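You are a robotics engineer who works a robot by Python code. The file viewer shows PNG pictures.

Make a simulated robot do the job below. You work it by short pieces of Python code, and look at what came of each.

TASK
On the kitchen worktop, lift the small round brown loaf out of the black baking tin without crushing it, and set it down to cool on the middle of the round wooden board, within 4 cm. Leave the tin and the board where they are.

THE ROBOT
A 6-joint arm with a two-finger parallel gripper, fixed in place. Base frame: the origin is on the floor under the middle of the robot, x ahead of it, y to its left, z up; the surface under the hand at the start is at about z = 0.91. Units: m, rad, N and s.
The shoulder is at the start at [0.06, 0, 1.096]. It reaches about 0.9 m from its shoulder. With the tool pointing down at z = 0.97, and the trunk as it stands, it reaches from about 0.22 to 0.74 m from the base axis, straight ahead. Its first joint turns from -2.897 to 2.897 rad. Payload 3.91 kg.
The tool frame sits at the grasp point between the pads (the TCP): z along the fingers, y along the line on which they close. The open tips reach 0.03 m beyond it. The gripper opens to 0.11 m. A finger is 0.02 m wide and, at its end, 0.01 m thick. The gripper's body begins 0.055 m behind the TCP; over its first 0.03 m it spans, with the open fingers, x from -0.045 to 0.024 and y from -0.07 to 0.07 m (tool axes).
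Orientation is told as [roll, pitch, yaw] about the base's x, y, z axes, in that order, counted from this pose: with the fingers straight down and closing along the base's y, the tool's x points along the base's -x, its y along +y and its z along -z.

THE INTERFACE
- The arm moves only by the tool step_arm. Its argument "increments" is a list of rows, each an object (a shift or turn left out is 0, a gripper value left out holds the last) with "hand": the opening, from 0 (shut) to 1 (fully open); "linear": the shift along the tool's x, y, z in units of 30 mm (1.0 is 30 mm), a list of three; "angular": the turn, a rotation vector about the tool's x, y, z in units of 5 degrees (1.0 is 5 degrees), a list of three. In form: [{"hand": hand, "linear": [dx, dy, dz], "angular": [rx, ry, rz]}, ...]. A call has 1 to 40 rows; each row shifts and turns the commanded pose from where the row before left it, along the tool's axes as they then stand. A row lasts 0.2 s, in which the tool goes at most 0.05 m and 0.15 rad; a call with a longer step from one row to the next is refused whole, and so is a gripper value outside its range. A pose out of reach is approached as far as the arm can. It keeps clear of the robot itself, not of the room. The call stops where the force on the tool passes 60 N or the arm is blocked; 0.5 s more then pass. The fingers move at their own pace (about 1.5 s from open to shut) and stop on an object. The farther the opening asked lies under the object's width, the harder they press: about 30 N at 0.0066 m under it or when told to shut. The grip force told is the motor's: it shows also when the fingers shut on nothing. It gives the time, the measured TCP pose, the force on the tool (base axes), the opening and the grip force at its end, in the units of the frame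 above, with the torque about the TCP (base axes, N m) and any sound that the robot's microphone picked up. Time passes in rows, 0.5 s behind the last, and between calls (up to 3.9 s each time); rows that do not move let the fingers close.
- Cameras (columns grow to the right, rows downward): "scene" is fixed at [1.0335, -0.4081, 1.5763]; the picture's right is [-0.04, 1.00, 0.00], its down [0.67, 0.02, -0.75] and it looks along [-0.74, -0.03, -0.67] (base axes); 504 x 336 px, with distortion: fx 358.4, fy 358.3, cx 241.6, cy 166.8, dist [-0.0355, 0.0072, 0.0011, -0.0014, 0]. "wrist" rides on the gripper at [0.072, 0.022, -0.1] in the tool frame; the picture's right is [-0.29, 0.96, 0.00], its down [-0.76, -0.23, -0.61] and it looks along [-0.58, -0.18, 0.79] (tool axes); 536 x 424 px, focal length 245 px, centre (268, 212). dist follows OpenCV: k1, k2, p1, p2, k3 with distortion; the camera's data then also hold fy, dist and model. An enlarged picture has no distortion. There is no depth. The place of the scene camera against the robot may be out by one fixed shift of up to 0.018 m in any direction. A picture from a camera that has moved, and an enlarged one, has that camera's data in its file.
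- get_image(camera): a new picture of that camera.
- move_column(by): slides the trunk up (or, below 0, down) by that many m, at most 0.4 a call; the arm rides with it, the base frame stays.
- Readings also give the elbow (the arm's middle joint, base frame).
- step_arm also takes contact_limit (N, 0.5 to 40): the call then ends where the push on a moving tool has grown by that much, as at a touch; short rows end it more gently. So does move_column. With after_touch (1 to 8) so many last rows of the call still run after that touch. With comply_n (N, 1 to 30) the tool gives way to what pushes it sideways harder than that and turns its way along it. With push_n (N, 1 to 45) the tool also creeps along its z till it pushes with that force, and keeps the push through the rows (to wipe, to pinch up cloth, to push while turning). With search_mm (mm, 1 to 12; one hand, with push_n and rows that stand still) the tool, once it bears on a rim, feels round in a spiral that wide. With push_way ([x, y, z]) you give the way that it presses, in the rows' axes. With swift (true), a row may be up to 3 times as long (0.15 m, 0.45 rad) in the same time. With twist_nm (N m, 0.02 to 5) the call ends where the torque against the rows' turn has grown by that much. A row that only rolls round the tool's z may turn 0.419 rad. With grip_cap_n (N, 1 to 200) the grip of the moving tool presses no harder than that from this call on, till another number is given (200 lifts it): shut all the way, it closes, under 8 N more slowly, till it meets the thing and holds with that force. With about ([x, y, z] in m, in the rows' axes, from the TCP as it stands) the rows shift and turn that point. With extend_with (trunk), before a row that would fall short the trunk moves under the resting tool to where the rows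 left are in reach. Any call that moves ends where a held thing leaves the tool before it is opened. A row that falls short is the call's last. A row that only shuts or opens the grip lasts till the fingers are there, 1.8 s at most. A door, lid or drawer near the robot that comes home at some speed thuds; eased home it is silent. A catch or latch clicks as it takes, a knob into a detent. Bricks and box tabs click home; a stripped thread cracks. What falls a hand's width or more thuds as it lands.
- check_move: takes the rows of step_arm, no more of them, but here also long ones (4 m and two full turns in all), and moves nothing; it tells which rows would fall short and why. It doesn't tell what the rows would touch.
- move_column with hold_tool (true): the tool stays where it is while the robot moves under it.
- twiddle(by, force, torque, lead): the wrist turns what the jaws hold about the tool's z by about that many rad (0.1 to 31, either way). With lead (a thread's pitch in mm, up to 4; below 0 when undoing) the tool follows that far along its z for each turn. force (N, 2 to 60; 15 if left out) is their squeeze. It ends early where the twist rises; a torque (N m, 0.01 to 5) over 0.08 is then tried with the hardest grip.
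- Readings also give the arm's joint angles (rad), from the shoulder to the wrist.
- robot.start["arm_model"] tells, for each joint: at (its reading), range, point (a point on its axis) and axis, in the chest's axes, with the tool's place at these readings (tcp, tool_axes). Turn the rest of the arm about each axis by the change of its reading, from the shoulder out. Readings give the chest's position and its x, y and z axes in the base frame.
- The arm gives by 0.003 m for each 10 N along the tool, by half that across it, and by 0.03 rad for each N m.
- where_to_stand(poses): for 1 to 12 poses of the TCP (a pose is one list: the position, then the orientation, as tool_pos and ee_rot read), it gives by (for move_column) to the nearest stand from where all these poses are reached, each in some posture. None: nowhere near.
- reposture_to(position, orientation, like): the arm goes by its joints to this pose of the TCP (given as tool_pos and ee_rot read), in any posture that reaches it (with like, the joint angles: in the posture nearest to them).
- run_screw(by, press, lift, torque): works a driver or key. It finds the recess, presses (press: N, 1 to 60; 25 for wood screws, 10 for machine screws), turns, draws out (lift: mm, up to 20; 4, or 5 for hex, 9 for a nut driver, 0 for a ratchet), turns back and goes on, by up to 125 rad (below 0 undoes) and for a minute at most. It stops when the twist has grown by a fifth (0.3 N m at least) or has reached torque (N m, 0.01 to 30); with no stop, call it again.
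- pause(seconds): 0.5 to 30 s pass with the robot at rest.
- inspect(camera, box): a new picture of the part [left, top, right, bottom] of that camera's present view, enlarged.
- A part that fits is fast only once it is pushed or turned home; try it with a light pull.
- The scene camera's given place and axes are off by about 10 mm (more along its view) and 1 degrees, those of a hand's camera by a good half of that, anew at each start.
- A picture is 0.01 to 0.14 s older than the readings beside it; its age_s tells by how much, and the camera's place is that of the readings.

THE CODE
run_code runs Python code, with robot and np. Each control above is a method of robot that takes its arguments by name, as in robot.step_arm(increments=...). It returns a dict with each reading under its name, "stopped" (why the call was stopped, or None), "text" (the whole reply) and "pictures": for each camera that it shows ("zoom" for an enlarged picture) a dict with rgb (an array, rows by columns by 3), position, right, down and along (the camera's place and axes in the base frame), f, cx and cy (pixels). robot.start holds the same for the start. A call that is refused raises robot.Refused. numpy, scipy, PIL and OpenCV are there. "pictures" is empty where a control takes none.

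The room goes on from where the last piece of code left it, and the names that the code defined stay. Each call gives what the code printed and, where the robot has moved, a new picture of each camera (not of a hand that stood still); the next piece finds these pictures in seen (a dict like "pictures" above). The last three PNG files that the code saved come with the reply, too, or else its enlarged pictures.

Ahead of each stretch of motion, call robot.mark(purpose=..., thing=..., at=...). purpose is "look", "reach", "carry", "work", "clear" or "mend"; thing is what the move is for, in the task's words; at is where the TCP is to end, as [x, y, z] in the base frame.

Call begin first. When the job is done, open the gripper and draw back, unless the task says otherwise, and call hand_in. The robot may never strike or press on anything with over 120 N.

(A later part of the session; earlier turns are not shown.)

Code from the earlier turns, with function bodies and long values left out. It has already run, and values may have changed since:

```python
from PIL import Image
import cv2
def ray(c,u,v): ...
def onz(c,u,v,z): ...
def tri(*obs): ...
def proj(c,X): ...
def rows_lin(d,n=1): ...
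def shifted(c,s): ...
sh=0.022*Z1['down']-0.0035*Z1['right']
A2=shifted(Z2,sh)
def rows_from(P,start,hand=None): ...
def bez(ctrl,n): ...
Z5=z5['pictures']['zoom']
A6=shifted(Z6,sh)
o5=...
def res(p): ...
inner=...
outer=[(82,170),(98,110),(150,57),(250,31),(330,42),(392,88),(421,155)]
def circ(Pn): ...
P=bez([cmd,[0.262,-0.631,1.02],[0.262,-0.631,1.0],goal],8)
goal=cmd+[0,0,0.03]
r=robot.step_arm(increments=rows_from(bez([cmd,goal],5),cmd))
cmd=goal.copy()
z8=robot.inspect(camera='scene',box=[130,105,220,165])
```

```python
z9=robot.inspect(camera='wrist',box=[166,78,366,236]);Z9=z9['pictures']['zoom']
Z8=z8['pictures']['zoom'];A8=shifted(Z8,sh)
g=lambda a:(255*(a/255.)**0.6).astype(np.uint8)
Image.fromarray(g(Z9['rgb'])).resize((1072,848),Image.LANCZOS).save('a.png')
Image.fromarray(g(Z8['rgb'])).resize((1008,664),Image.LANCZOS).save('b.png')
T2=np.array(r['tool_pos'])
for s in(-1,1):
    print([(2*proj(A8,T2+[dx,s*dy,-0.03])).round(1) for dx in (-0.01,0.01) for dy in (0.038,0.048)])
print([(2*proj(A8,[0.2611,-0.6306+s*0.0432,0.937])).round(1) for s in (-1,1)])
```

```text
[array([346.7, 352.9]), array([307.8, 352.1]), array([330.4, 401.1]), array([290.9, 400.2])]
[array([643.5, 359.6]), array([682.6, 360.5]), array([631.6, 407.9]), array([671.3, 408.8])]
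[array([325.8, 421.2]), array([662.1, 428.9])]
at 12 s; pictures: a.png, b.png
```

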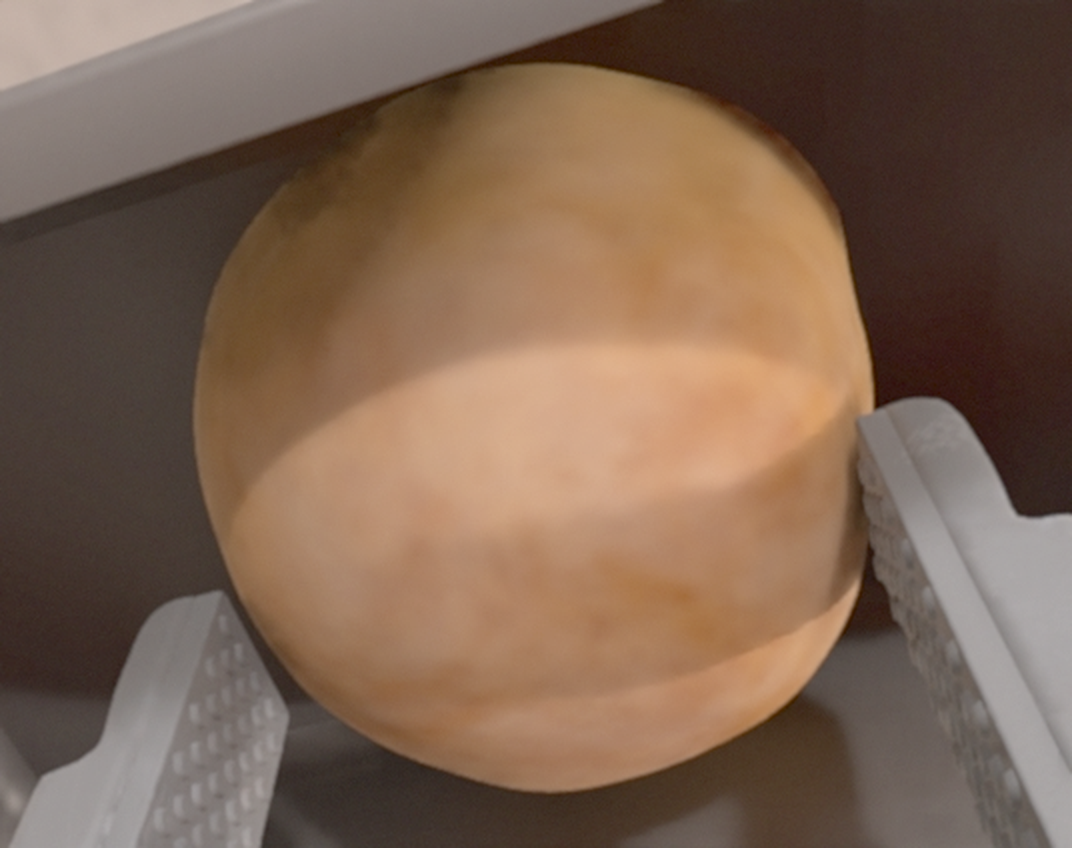

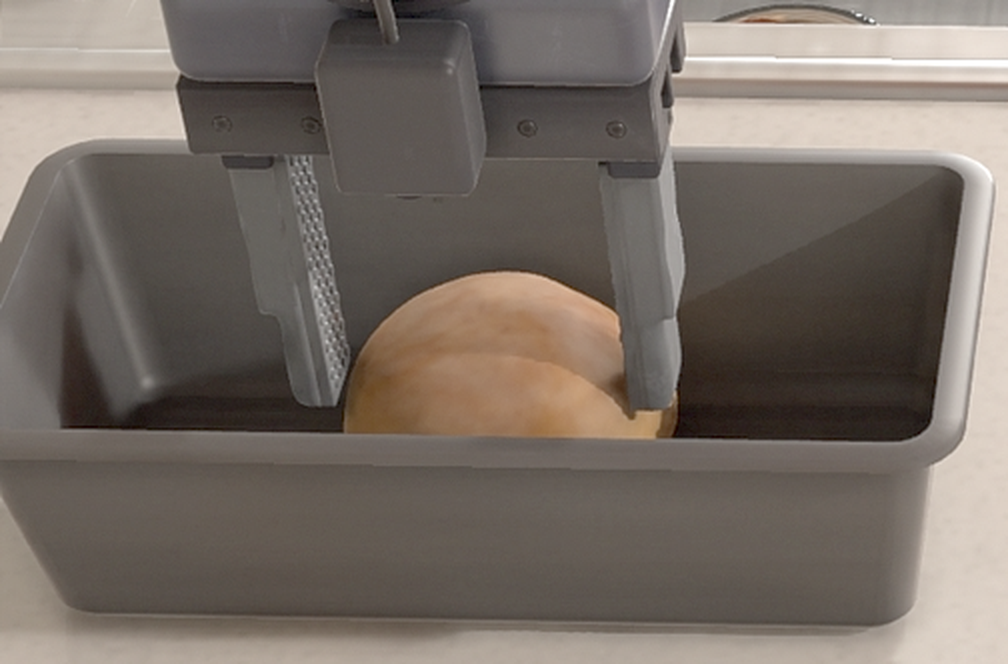

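```python
o9=np.array([(550,62),(680,88),(770,132),(835,205),(855,290),(874,390),(868,550),(850,620),(790,700),(690,755),(550,793),(400,755),(300,680),(228,570),(194,420),(215,290),(280,190),(390,105)])/2
for z in (0.925,0.935):
    a=np.array([onz(Z5,u,v,z) for u,v in o5]);b=np.array([onz(Z9,u,v,z) for u,v in o9])
    print(z,'before',a.min(0).round(4),a.max(0).round(4),circ(a));print(z,'after ',b.min(0).round(4),b.max(0).round(4),circ(b))
def onx(c,u,v,x):
    p,d=ray(c,u,v);return (p+d*(x-p[0])/d[0]).round(4)
print('before',onx(A6,417/2,485/2,0.262),onx(A6,680/2,490/2,0.262),onx(A6,540/2,375/2,0.24))
print('after',onx(A8,345/2,425/2,0.262),onx(A8,678/2,425/2,0.262),onx(A8,505/2,271/2,0.24))
im=np.full((600,600,3),255,np.uint8)
for Pn,col in((a,(0,0,255)),(b,(255,0,0))):
    q=np.stack([(Pn[:,1]+0.63)*5000+300,(Pn[:,0]-0.262)*5000+300],1).astype(np.int32)
    cv2.polylines(im,[q],True,col,2)
Image.fromarray(im).save('o.png')
```

```text
0.925 before [ 0.22   -0.6795  0.925 ] [ 0.3151 -0.5871  0.925 ] (array([ 0.2678, -0.6334,  0.0472]), np.float64(0.0027))
0.925 after  [ 0.2182 -0.6785  0.925 ] [ 0.3194 -0.589   0.925 ] (array([ 0.2685, -0.6329,  0.0488]), np.float64(0.0048))
0.935 before [ 0.2184 -0.6762  0.935 ] [ 0.3092 -0.588   0.935 ] (array([ 0.264 , -0.6322,  0.0451]), np.float64(0.0025))
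0.935 after  [ 0.2165 -0.6741  0.935 ] [ 0.3112 -0.5903  0.935 ] (array([ 0.2636, -0.6314,  0.0457]), np.float64(0.0045))
before [ 0.262  -0.6723  0.9366] [ 0.262  -0.582   0.9371] [ 0.24  -0.63   0.968]
after [ 0.262  -0.6687  0.9367] [ 0.262  -0.583   0.9392] [ 0.24   -0.6273  0.9702]
at 12 s; pictures: o.png
```

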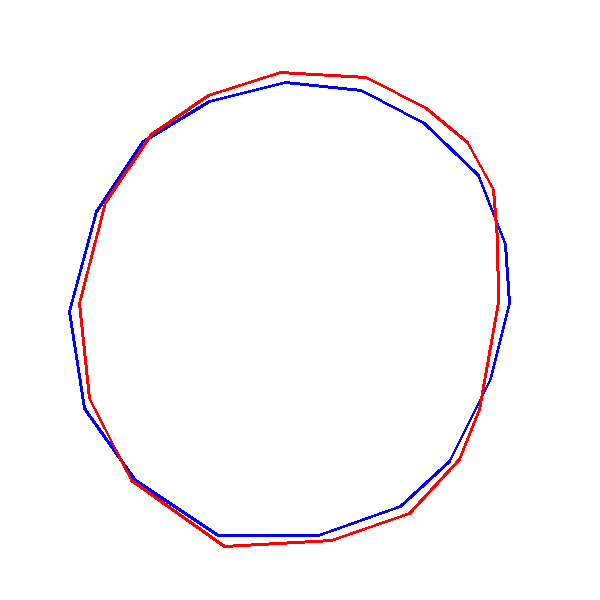

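```python
r=robot.pause(seconds=3);print(r['text'])
z10=robot.inspect(camera='wrist',box=[166,78,366,236]);Z10=z10['pictures']['zoom']
z11=robot.inspect(camera='scene',box=[130,105,220,165]);Z11=z11['pictures']['zoom']
im=np.array(Image.fromarray(g(Z10['rgb'])).resize((1072,848),Image.LANCZOS))
for u,v in o9*2:cv2.circle(im,(int(u),int(v)),3,(0,255,0),-1)
for X in a:
    u,v=2*proj(Z10,X);cv2.circle(im,(int(u),int(v)),3,(0,0,255),-1)
Image.fromarray(im).save('a.png')
Image.fromarray(g(Z11['rgb'])).resize((1008,664),Image.LANCZOS).save('b.png')
```

```text
clock: 14.9
tool_pos: [0.2622, -0.6298, 0.9822]
ee_rot: [0.002, 0.003, 0.0]
contact_force: [0.5, 1.1, -0.2]
mean force: [-0.1, 0.14, 0.1]
wrist_torque: [-0.04, -0.03, 0.0]
finger_gap: 0.0729
grip_force: 0.2
joint angles: [1.258, 1.211, 0.0, 0.463, -0.003, 1.47, -1.258]
elbow: [0.1605, -0.3122, 1.2552]
trunk travel left (down, up): [-0.536, 0.054]
chest position: [0.0003, -0.0011, 1.0965]
chest axes: [[1.0, 0.0, -0.0002], [0.0, 1.0, 0.0012], [0.0002, -0.0012, 1.0]]
at 15 s; pictures: scene, wrist, a.png, b.png
```

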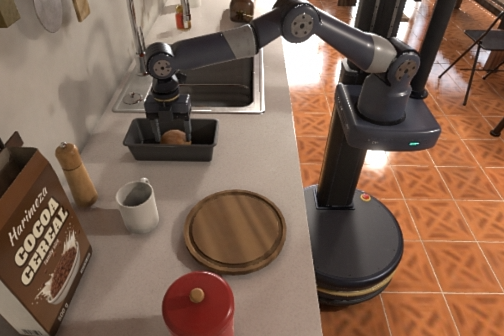

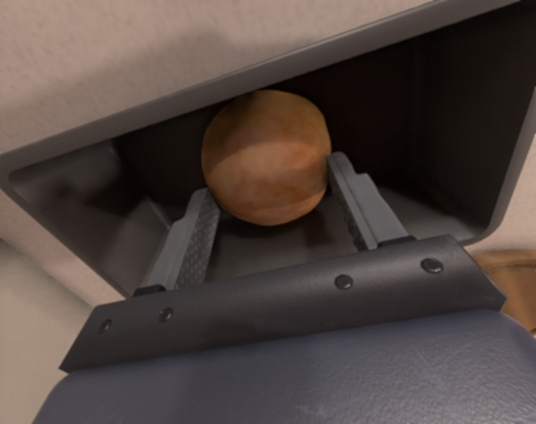

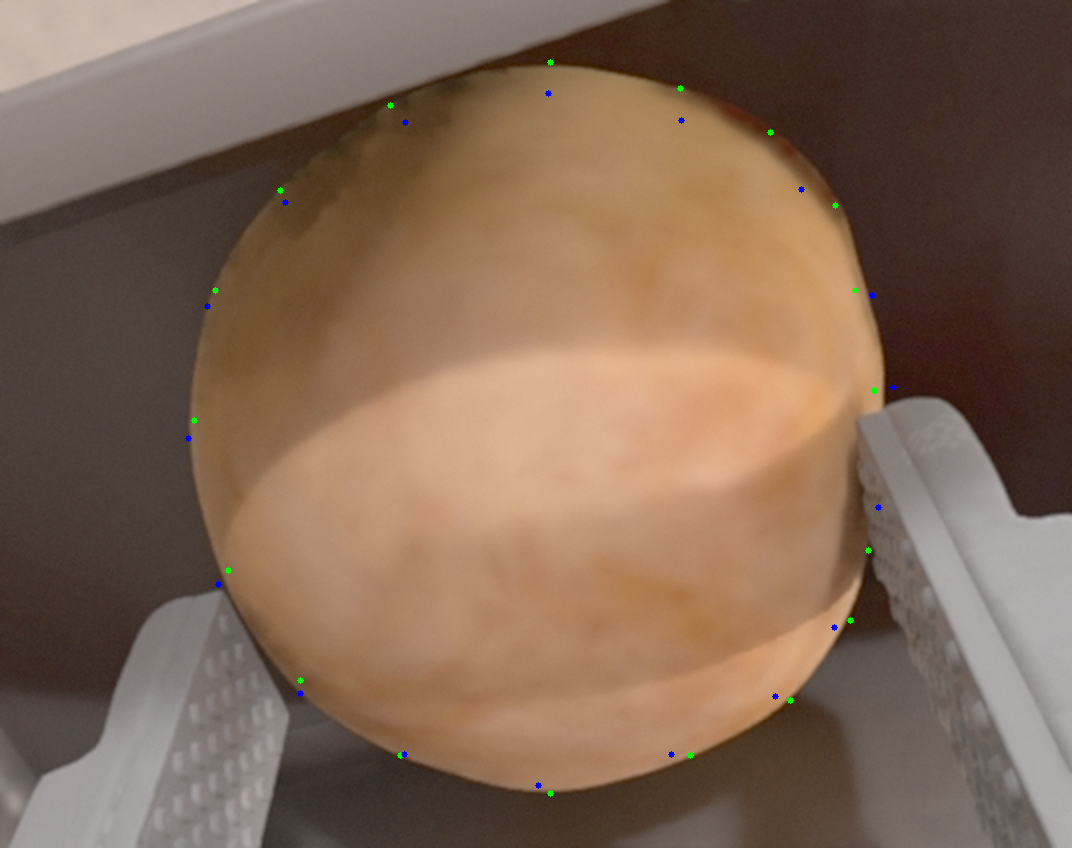

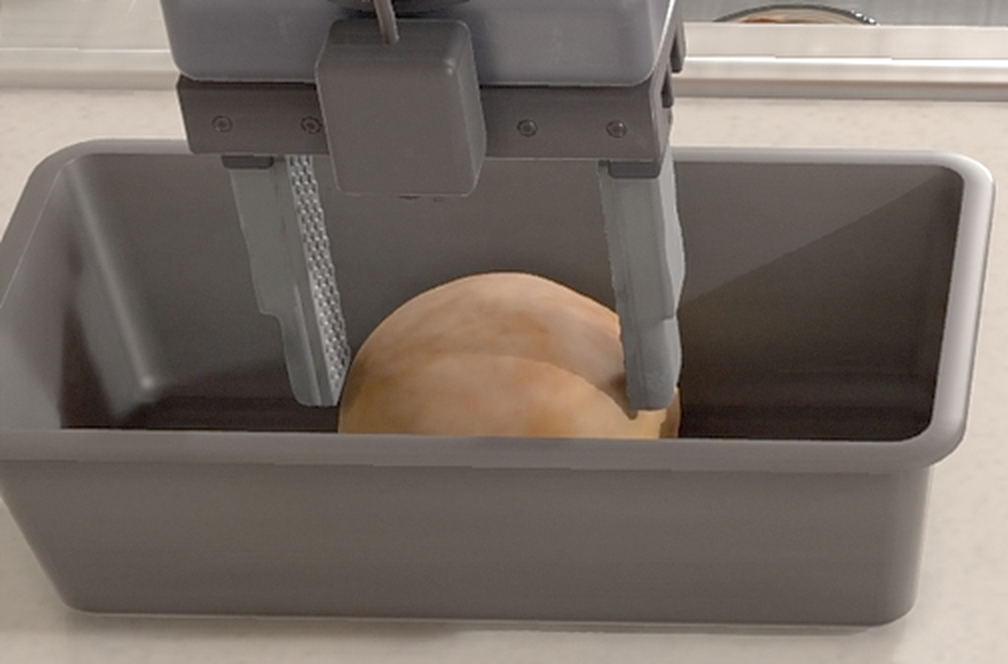

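```python
goal=np.array([0.2615,-0.630,0.946])
robot.mark(purpose='mend',thing='small round brown loaf',at=goal.tolist())
rows=[{'hand':0.95}]+rows_from(bez([cmd,goal],6),cmd,0.95)
r=robot.step_arm(increments=rows,contact_limit=3);print(r['text'])
if r['stopped'] is None:
    cmd=goal.copy()
    r=robot.step_arm(increments=[{'hand':0.6},{'hand':0.6}]);print(r['text'])
    Wg=robot.get_image(camera='wrist')['pictures']['wrist']
    Image.fromarray(Wg['rgb']).save('grip.png')
```

```text
clock: 17.5
tool_pos: [0.2622, -0.6289, 0.9479]
ee_rot: [0.004, 0.003, 0.0]
contact_force: [0.8, 0.0, -0.8]
wrist_torque: [0.0, -0.01, -0.01]
finger_gap: 0.1049
grip_force: 0.2
joint angles: [1.258, 1.244, 0.0, 0.504, -0.003, 1.396, -1.258]
elbow: [0.1614, -0.3182, 1.2443]
joints allow a turn about the tool's z of: [4.189, -1.745]
trunk travel left (down, up): [-0.536, 0.054]
chest position: [0.0004, -0.0011, 1.0965]
chest axes: [[1.0, 0.0, -0.0002], [0.0, 1.0, 0.0012], [0.0002, -0.0012, 1.0]]
clock: 20.8
tool_pos: [0.2617, -0.6293, 0.9478]
ee_rot: [0.001, -0.002, -0.001]
contact_force: [0.5, 0.3, -0.4]
mean force: [-0.06, 0.03, -0.03]
wrist_torque: [0.0, -0.01, 0.01]
finger_gap: 0.0657
grip_force: 1.5
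joint angles: [1.26, 1.243, 0.0, 0.506, 0.0, 1.393, -1.26]
elbow: [0.161, -0.3179, 1.2431]
joints allow a turn about the tool's z of: [4.189, -1.745]
trunk travel left (down, up): [-0.536, 0.054]
chest position: [0.0004, -0.0011, 1.0965]
chest axes: [[1.0, 0.0, -0.0002], [0.0, 1.0, 0.0012], [0.0002, -0.0012, 1.0]]
at 21 s; pictures: scene, wrist, grip.png
```

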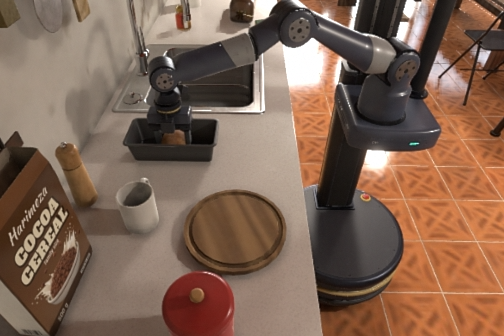

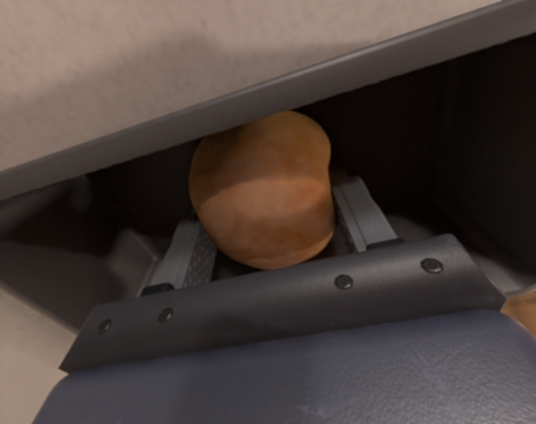

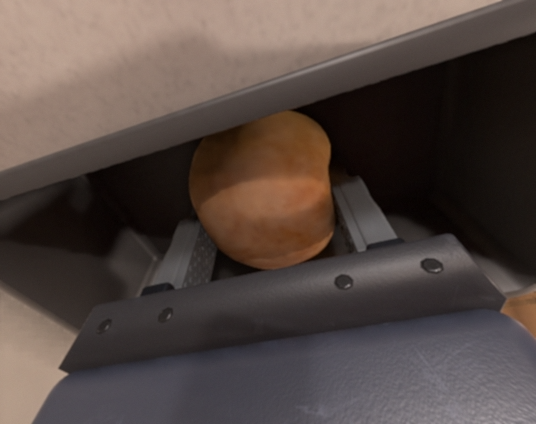

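```python
robot.mark(purpose='carry',thing='small round brown loaf',at=[0.539,-0.445,0.96])
goal=cmd+[0,0,0.03]
r=robot.step_arm(increments=rows_from(bez([cmd,goal],6),cmd));cmd=goal.copy()
print(r['text'])
z7=robot.inspect(camera='wrist',box=[140,90,400,296])
z8=robot.inspect(camera='scene',box=[130,105,220,165])
```

```text
clock: 22.3
tool_pos: [0.2611, -0.6292, 0.9771]
ee_rot: [0.001, -0.002, -0.001]
contact_force: [-0.1, 0.6, -0.2]
wrist_torque: [-0.01, 0.0, 0.02]
finger_gap: 0.0655
grip_force: 2.4
joint angles: [1.26, 1.21, 0.0, 0.483, 0.0, 1.449, -1.26]
elbow: [0.1607, -0.3125, 1.2534]
joints allow a turn about the tool's z of: [4.189, -1.745]
trunk travel left (down, up): [-0.536, 0.054]
chest position: [0.0003, -0.0011, 1.0965]
chest axes: [[1.0, 0.0, -0.0002], [0.0, 1.0, 0.0012], [0.0002, -0.0012, 1.0]]
at 22 s; pictures: scene, wrist, 043_zoom.png, 044_zoom.png
```

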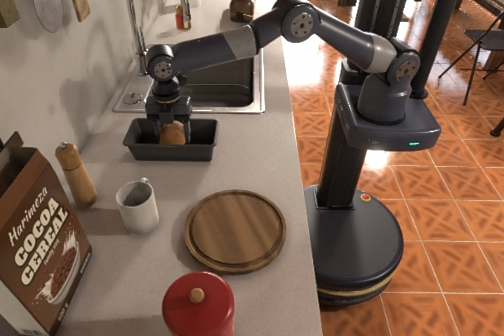

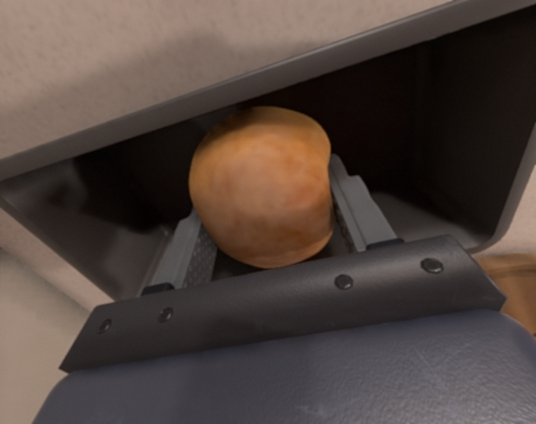

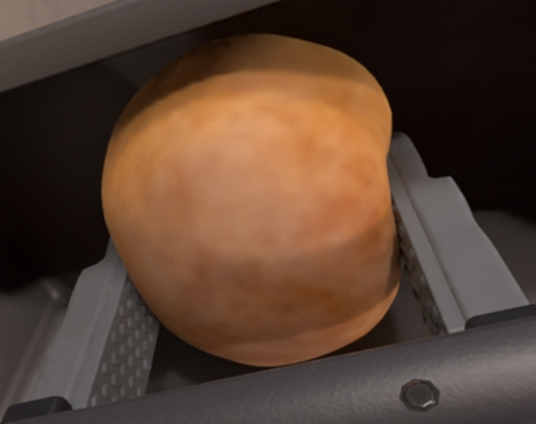

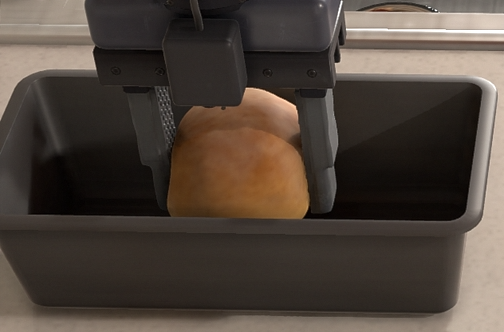

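```python
def dense(ctrl,n=200):
    ctrl=np.array(ctrl,float);out=[]
    for t in np.linspace(0,1,n):
        q=ctrl.copy()
        while len(q)>1:q=(1-t)*q[:-1]+t*q[1:]
        out.append(q[0])
    return np.array(out)
def timed(D,n):
    s=np.r_[0,np.cumsum(np.linalg.norm(np.diff(D,axis=0),axis=1)+1e-12)]
    u=np.linspace(0,1,n+1)[1:];u=(1-np.cos(np.pi*u))/2*s[-1]
    return np.stack([np.interp(u,s,D[:,k]) for k in range(3)],1)
goal=np.array([0.538,-0.445,0.98])
x0,y0=cmd[:2]
D=np.vstack([dense([cmd,[x0,y0,1.02]]),
 dense([[x0,y0,1.02],[x0,y0,1.058],[x0+0.035,y0+0.035,1.058]]),
 dense([[x0+0.035,y0+0.035,1.058],[0.40,-0.492,1.058],[0.538,-0.445,1.06],goal])])
P=timed(D,20)
rows=rows_from(P,cmd)
c=robot.check_move(increments=rows);print(c['text'])
if 'every row' in c['text']:
    robot.mark(purpose='carry',thing='small round brown loaf',at=[0.538,-0.445,0.958])
    r=robot.step_arm(increments=rows);print(r['text'])
    if r['stopped'] is None: cmd=goal.copy()
    z12=robot.inspect(camera='scene',box=[165,180,305,280])
```

```text
every row is in reach
clock: 27.2
tool_pos: [0.536, -0.4447, 0.9807]
ee_rot: [0.001, 0.0, -0.001]
contact_force: [0.5, 0.5, -1.3]
wrist_torque: [0.02, -0.02, 0.0]
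finger_gap: 0.0655
grip_force: 1.2
joint angles: [0.752, 1.171, 0.0, 0.548, 0.0, 1.422, -0.75]
elbow: [0.2957, -0.2209, 1.2675]
joints allow a turn about the tool's z of: [3.665, -2.269]
trunk travel left (down, up): [-0.536, 0.054]
chest position: [0.0003, -0.0002, 1.0948]
chest axes: [[1.0, 0.0, -0.0009], [0.0, 1.0, 0.0007], [0.0009, -0.0007, 1.0]]
at 27 s; pictures: scene, wrist, 048_zoom.png
```

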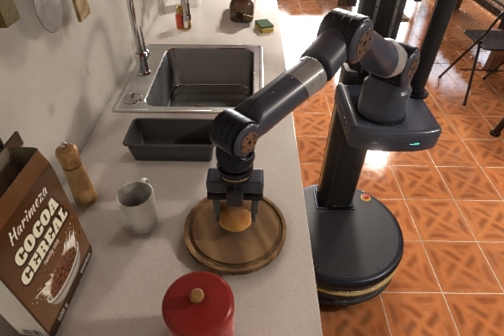

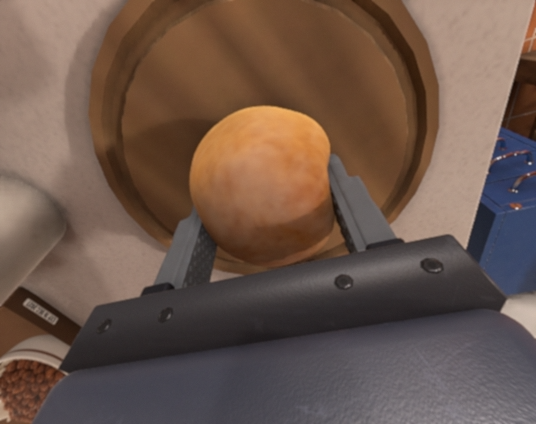

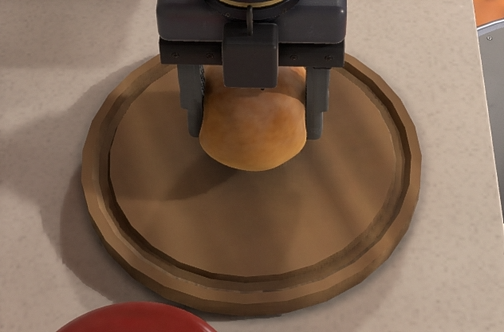

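```python
W3=seen['wrist']
wi=[(122,120),(130,75),(165,32),(210,5),(320,5),(365,30),(398,75),(409,130),(402,170),(384,203),(134,170),(160,208)]
wo=[(89,105),(95,55),(125,3),(402,3),(428,45),(439,95),(436,145),(418,190),(100,165),(130,215),(160,242)]
for z in (0.915,0.92,0.925,0.93,0.935):
    print(z,'wrist',circ([onz(W3,u,v,z) for u,v in wi])[0],circ([onz(W3,u,v,z) for u,v in wo])[0],'scene',circ([onz(A2,u,v,z) for u,v in inner])[0],circ([onz(A2,u,v,z) for u,v in outer])[0])
T3=np.array(r['tool_pos'])
for s in(-1,1):
    print([(proj(A2,T3+[dx,s*dy,-0.03])).round(1) for dx in (-0.01,0.01) for dy in (0.033,0.043)])
```

```text
0.915 wrist [ 0.5472 -0.4492  0.1001] [ 0.5502 -0.4521  0.1222] scene [ 0.5319 -0.4437  0.0989] [ 0.5291 -0.445   0.1164]
0.92 wrist [ 0.5447 -0.4485  0.0971] [ 0.5476 -0.4512  0.1185] scene [ 0.5359 -0.4435  0.0981] [ 0.5331 -0.4447  0.1155]
0.925 wrist [ 0.5423 -0.4477  0.0941] [ 0.5451 -0.4504  0.1148] scene [ 0.5399 -0.4432  0.0974] [ 0.5372 -0.4444  0.1146]
0.93 wrist [ 0.5398 -0.447   0.091 ] [ 0.5425 -0.4495  0.1111] scene [ 0.5439 -0.443   0.0966] [ 0.5412 -0.4442  0.1137]
0.935 wrist [ 0.5373 -0.4462  0.088 ] [ 0.5399 -0.4487  0.1074] scene [ 0.5479 -0.4427  0.0958] [ 0.5452 -0.4439  0.1128]
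[array([203.1, 111. ]), array([188.3, 110.5]), array([200.7, 134.1]), array([185.6, 133.6])]
[array([301.2, 113.7]), array([316.1, 114.1]), array([300.6, 137. ]), array([315.7, 137.4])]
at 27 s; pictures: none, as the robot has not moved
```

```python
goal=np.array([0.541,-0.446,0.954])
robot.mark(purpose='carry',thing='small round brown loaf',at=goal.tolist())
r=robot.step_arm(increments=rows_from(bez([cmd,goal],6),cmd),contact_limit=2.5);print(r['text'])
cmd=goal.copy() if r['stopped'] is None else np.array(r['tool_pos'])
z12=robot.inspect(camera='scene',box=[190,190,280,250])
```

```text
clock: 29.2
tool_pos: [0.5407, -0.4472, 0.9586]
ee_rot: [0.001, 0.0, -0.001]
contact_force: [0.9, 0.2, 0.9]
wrist_torque: [-0.01, 0.0, 0.03]
finger_gap: 0.0655
grip_force: 1.4
joint angles: [0.749, 1.206, 0.0, 0.546, 0.0, 1.391, -0.749]
elbow: [0.2999, -0.2244, 1.2526]
joints allow a turn about the tool's z of: [3.665, -2.269]
trunk travel left (down, up): [-0.536, 0.054]
chest position: [0.0003, -0.0001, 1.0948]
chest axes: [[1.0, 0.0, -0.0009], [0.0, 1.0, 0.0007], [0.0009, -0.0007, 1.0]]
stopped in row 6: the force on the tool changed by as much as was asked; the commanded pose now lies on the row's line, as far along as the tool got
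at 29 s; pictures: scene, wrist, 051_zoom.png
```

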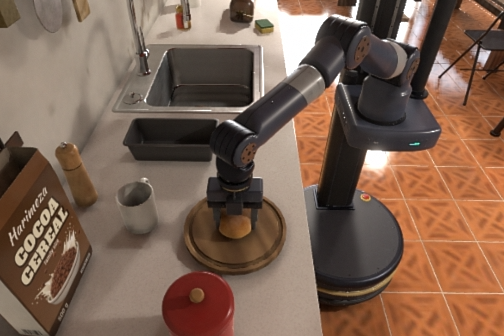

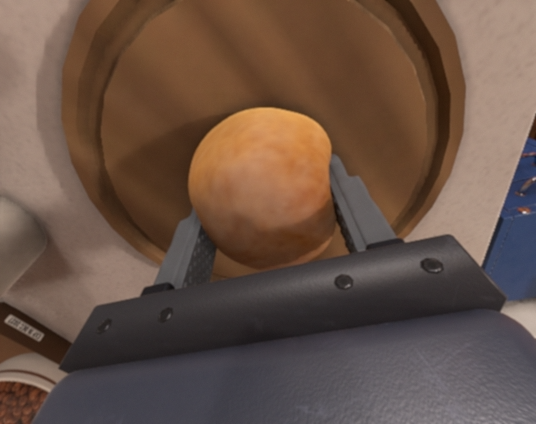

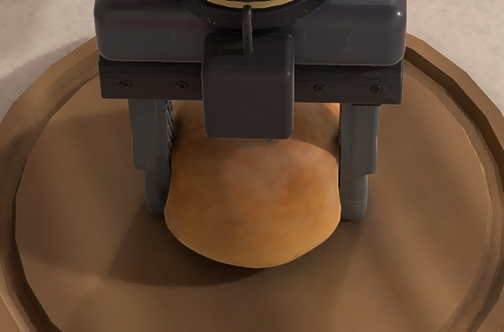

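```python
goal=np.array([0.47,-0.39,1.10])
D=np.vstack([dense([cmd,cmd+[0,0,0.06]]),dense([cmd+[0,0,0.06],[cmd[0],cmd[1],1.06],goal])])
rows=[{'hand':1.0}]+rows_from(timed(D,10),cmd,1.0)
c=robot.check_move(increments=rows);print(c['text'])
if 'every row' in c['text']:
    robot.mark(purpose='clear',thing='small round brown loaf',at=goal.tolist())
    r=robot.step_arm(increments=rows);print(r['text']);cmd=goal.copy()
    z13=robot.inspect(camera='scene',box=[165,180,305,280])
    z14=robot.inspect(camera='scene',box=[110,95,230,175])
```

```text
every row is in reach
clock: 32.5
tool_pos: [0.4692, -0.389, 1.099]
ee_rot: [0.001, 0.0, -0.001]
contact_force: [-0.1, 0.3, -1.2]
wrist_torque: [0.01, -0.03, -0.01]
finger_gap: 0.1099
grip_force: 0.1
joint angles: [0.759, 0.778, 0.0, 0.915, 0.0, 1.45, -0.759]
elbow: [0.2268, -0.1636, 1.3771]
joints allow a turn about the tool's z of: [3.665, -2.094]
trunk travel left (down, up): [-0.536, 0.054]
chest position: [0.0001, -0.0, 1.0948]
chest axes: [[1.0, 0.0, -0.0007], [0.0, 1.0, 0.0005], [0.0007, -0.0005, 1.0]]
at 33 s; pictures: scene, wrist, 055_zoom.png, 056_zoom.png
```

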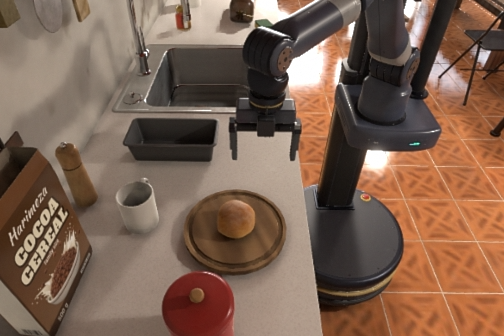

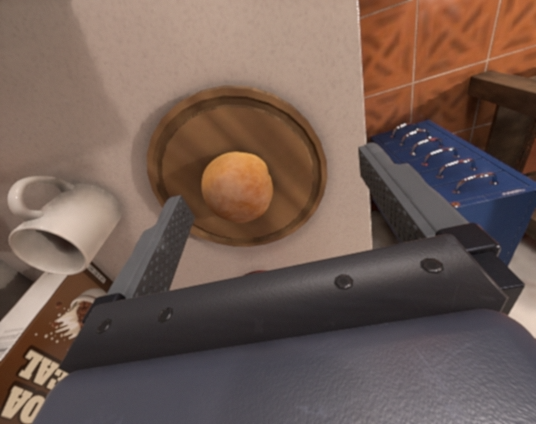

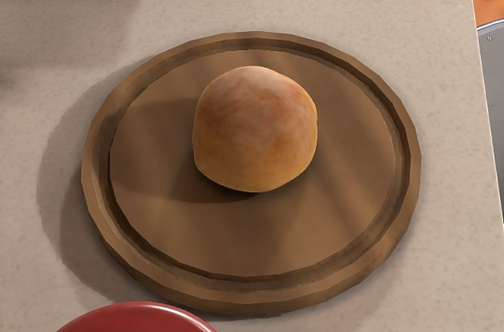

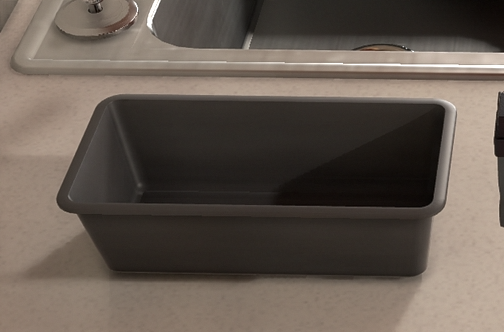

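```python
r=robot.pause(seconds=6)
za=robot.inspect(camera='scene',box=[165,180,305,280])['pictures']['zoom']
zb=robot.inspect(camera='wrist',box=[177,140,297,235])['pictures']['zoom']
Image.fromarray(za['rgb']).resize((1008,664),Image.LANCZOS).save('a.png')
Image.fromarray(zb['rgb']).resize((1072,848),Image.LANCZOS).save('b.png')
print(tri((A2,255,129),(seen['wrist'],237,187)))
```

```text
(array([ 0.5344, -0.445 ,  0.9448]), [np.float64(0.0028), np.float64(0.0028)])
at 39 s; pictures: scene, wrist, a.png, b.png
```

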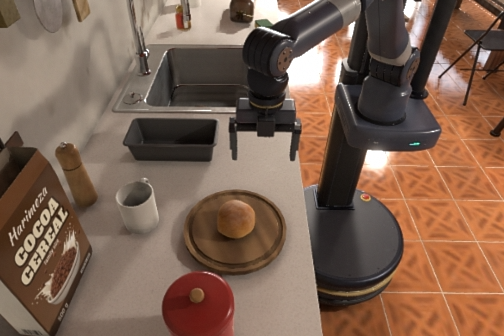

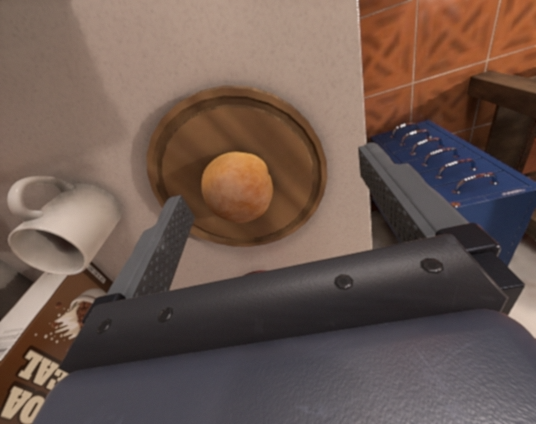

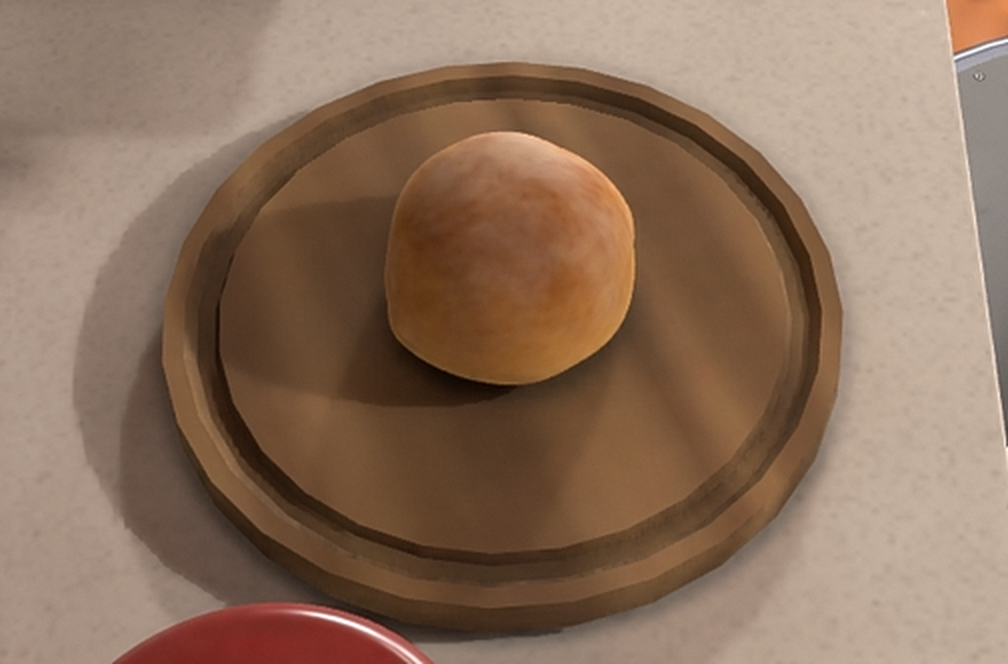

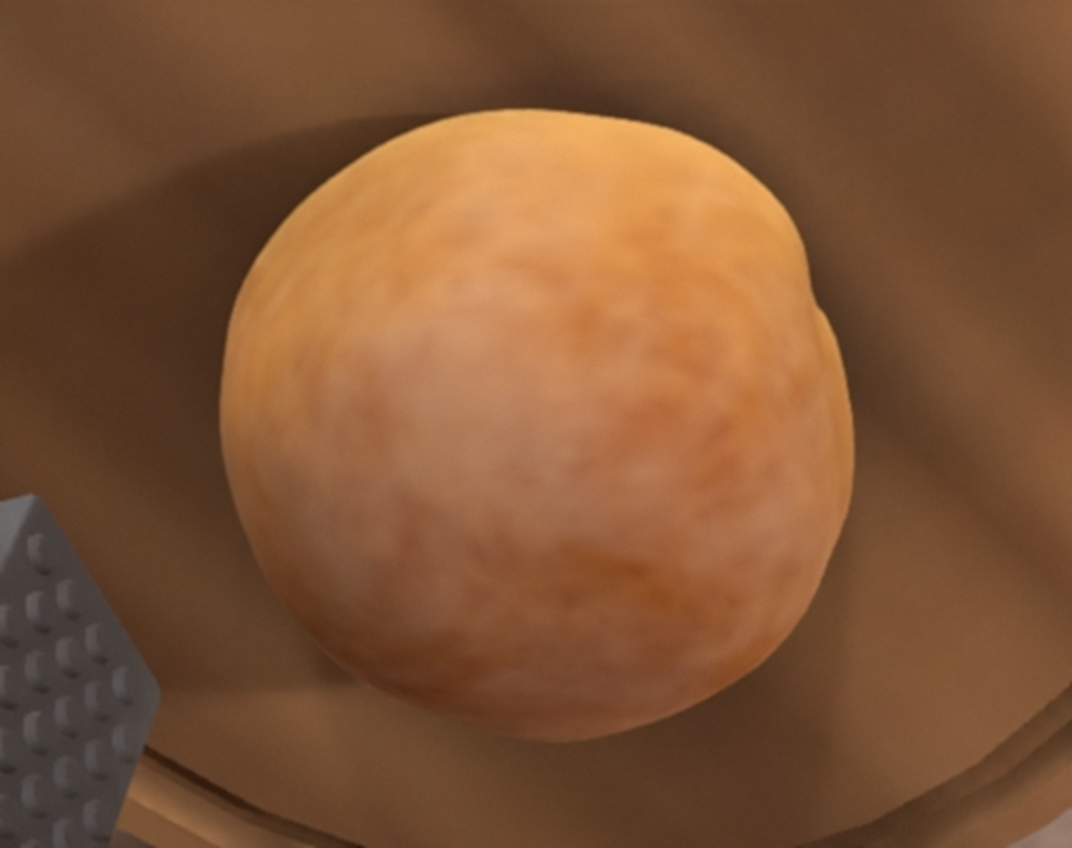

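Request:
hand_in()

```text
Handed in.
```

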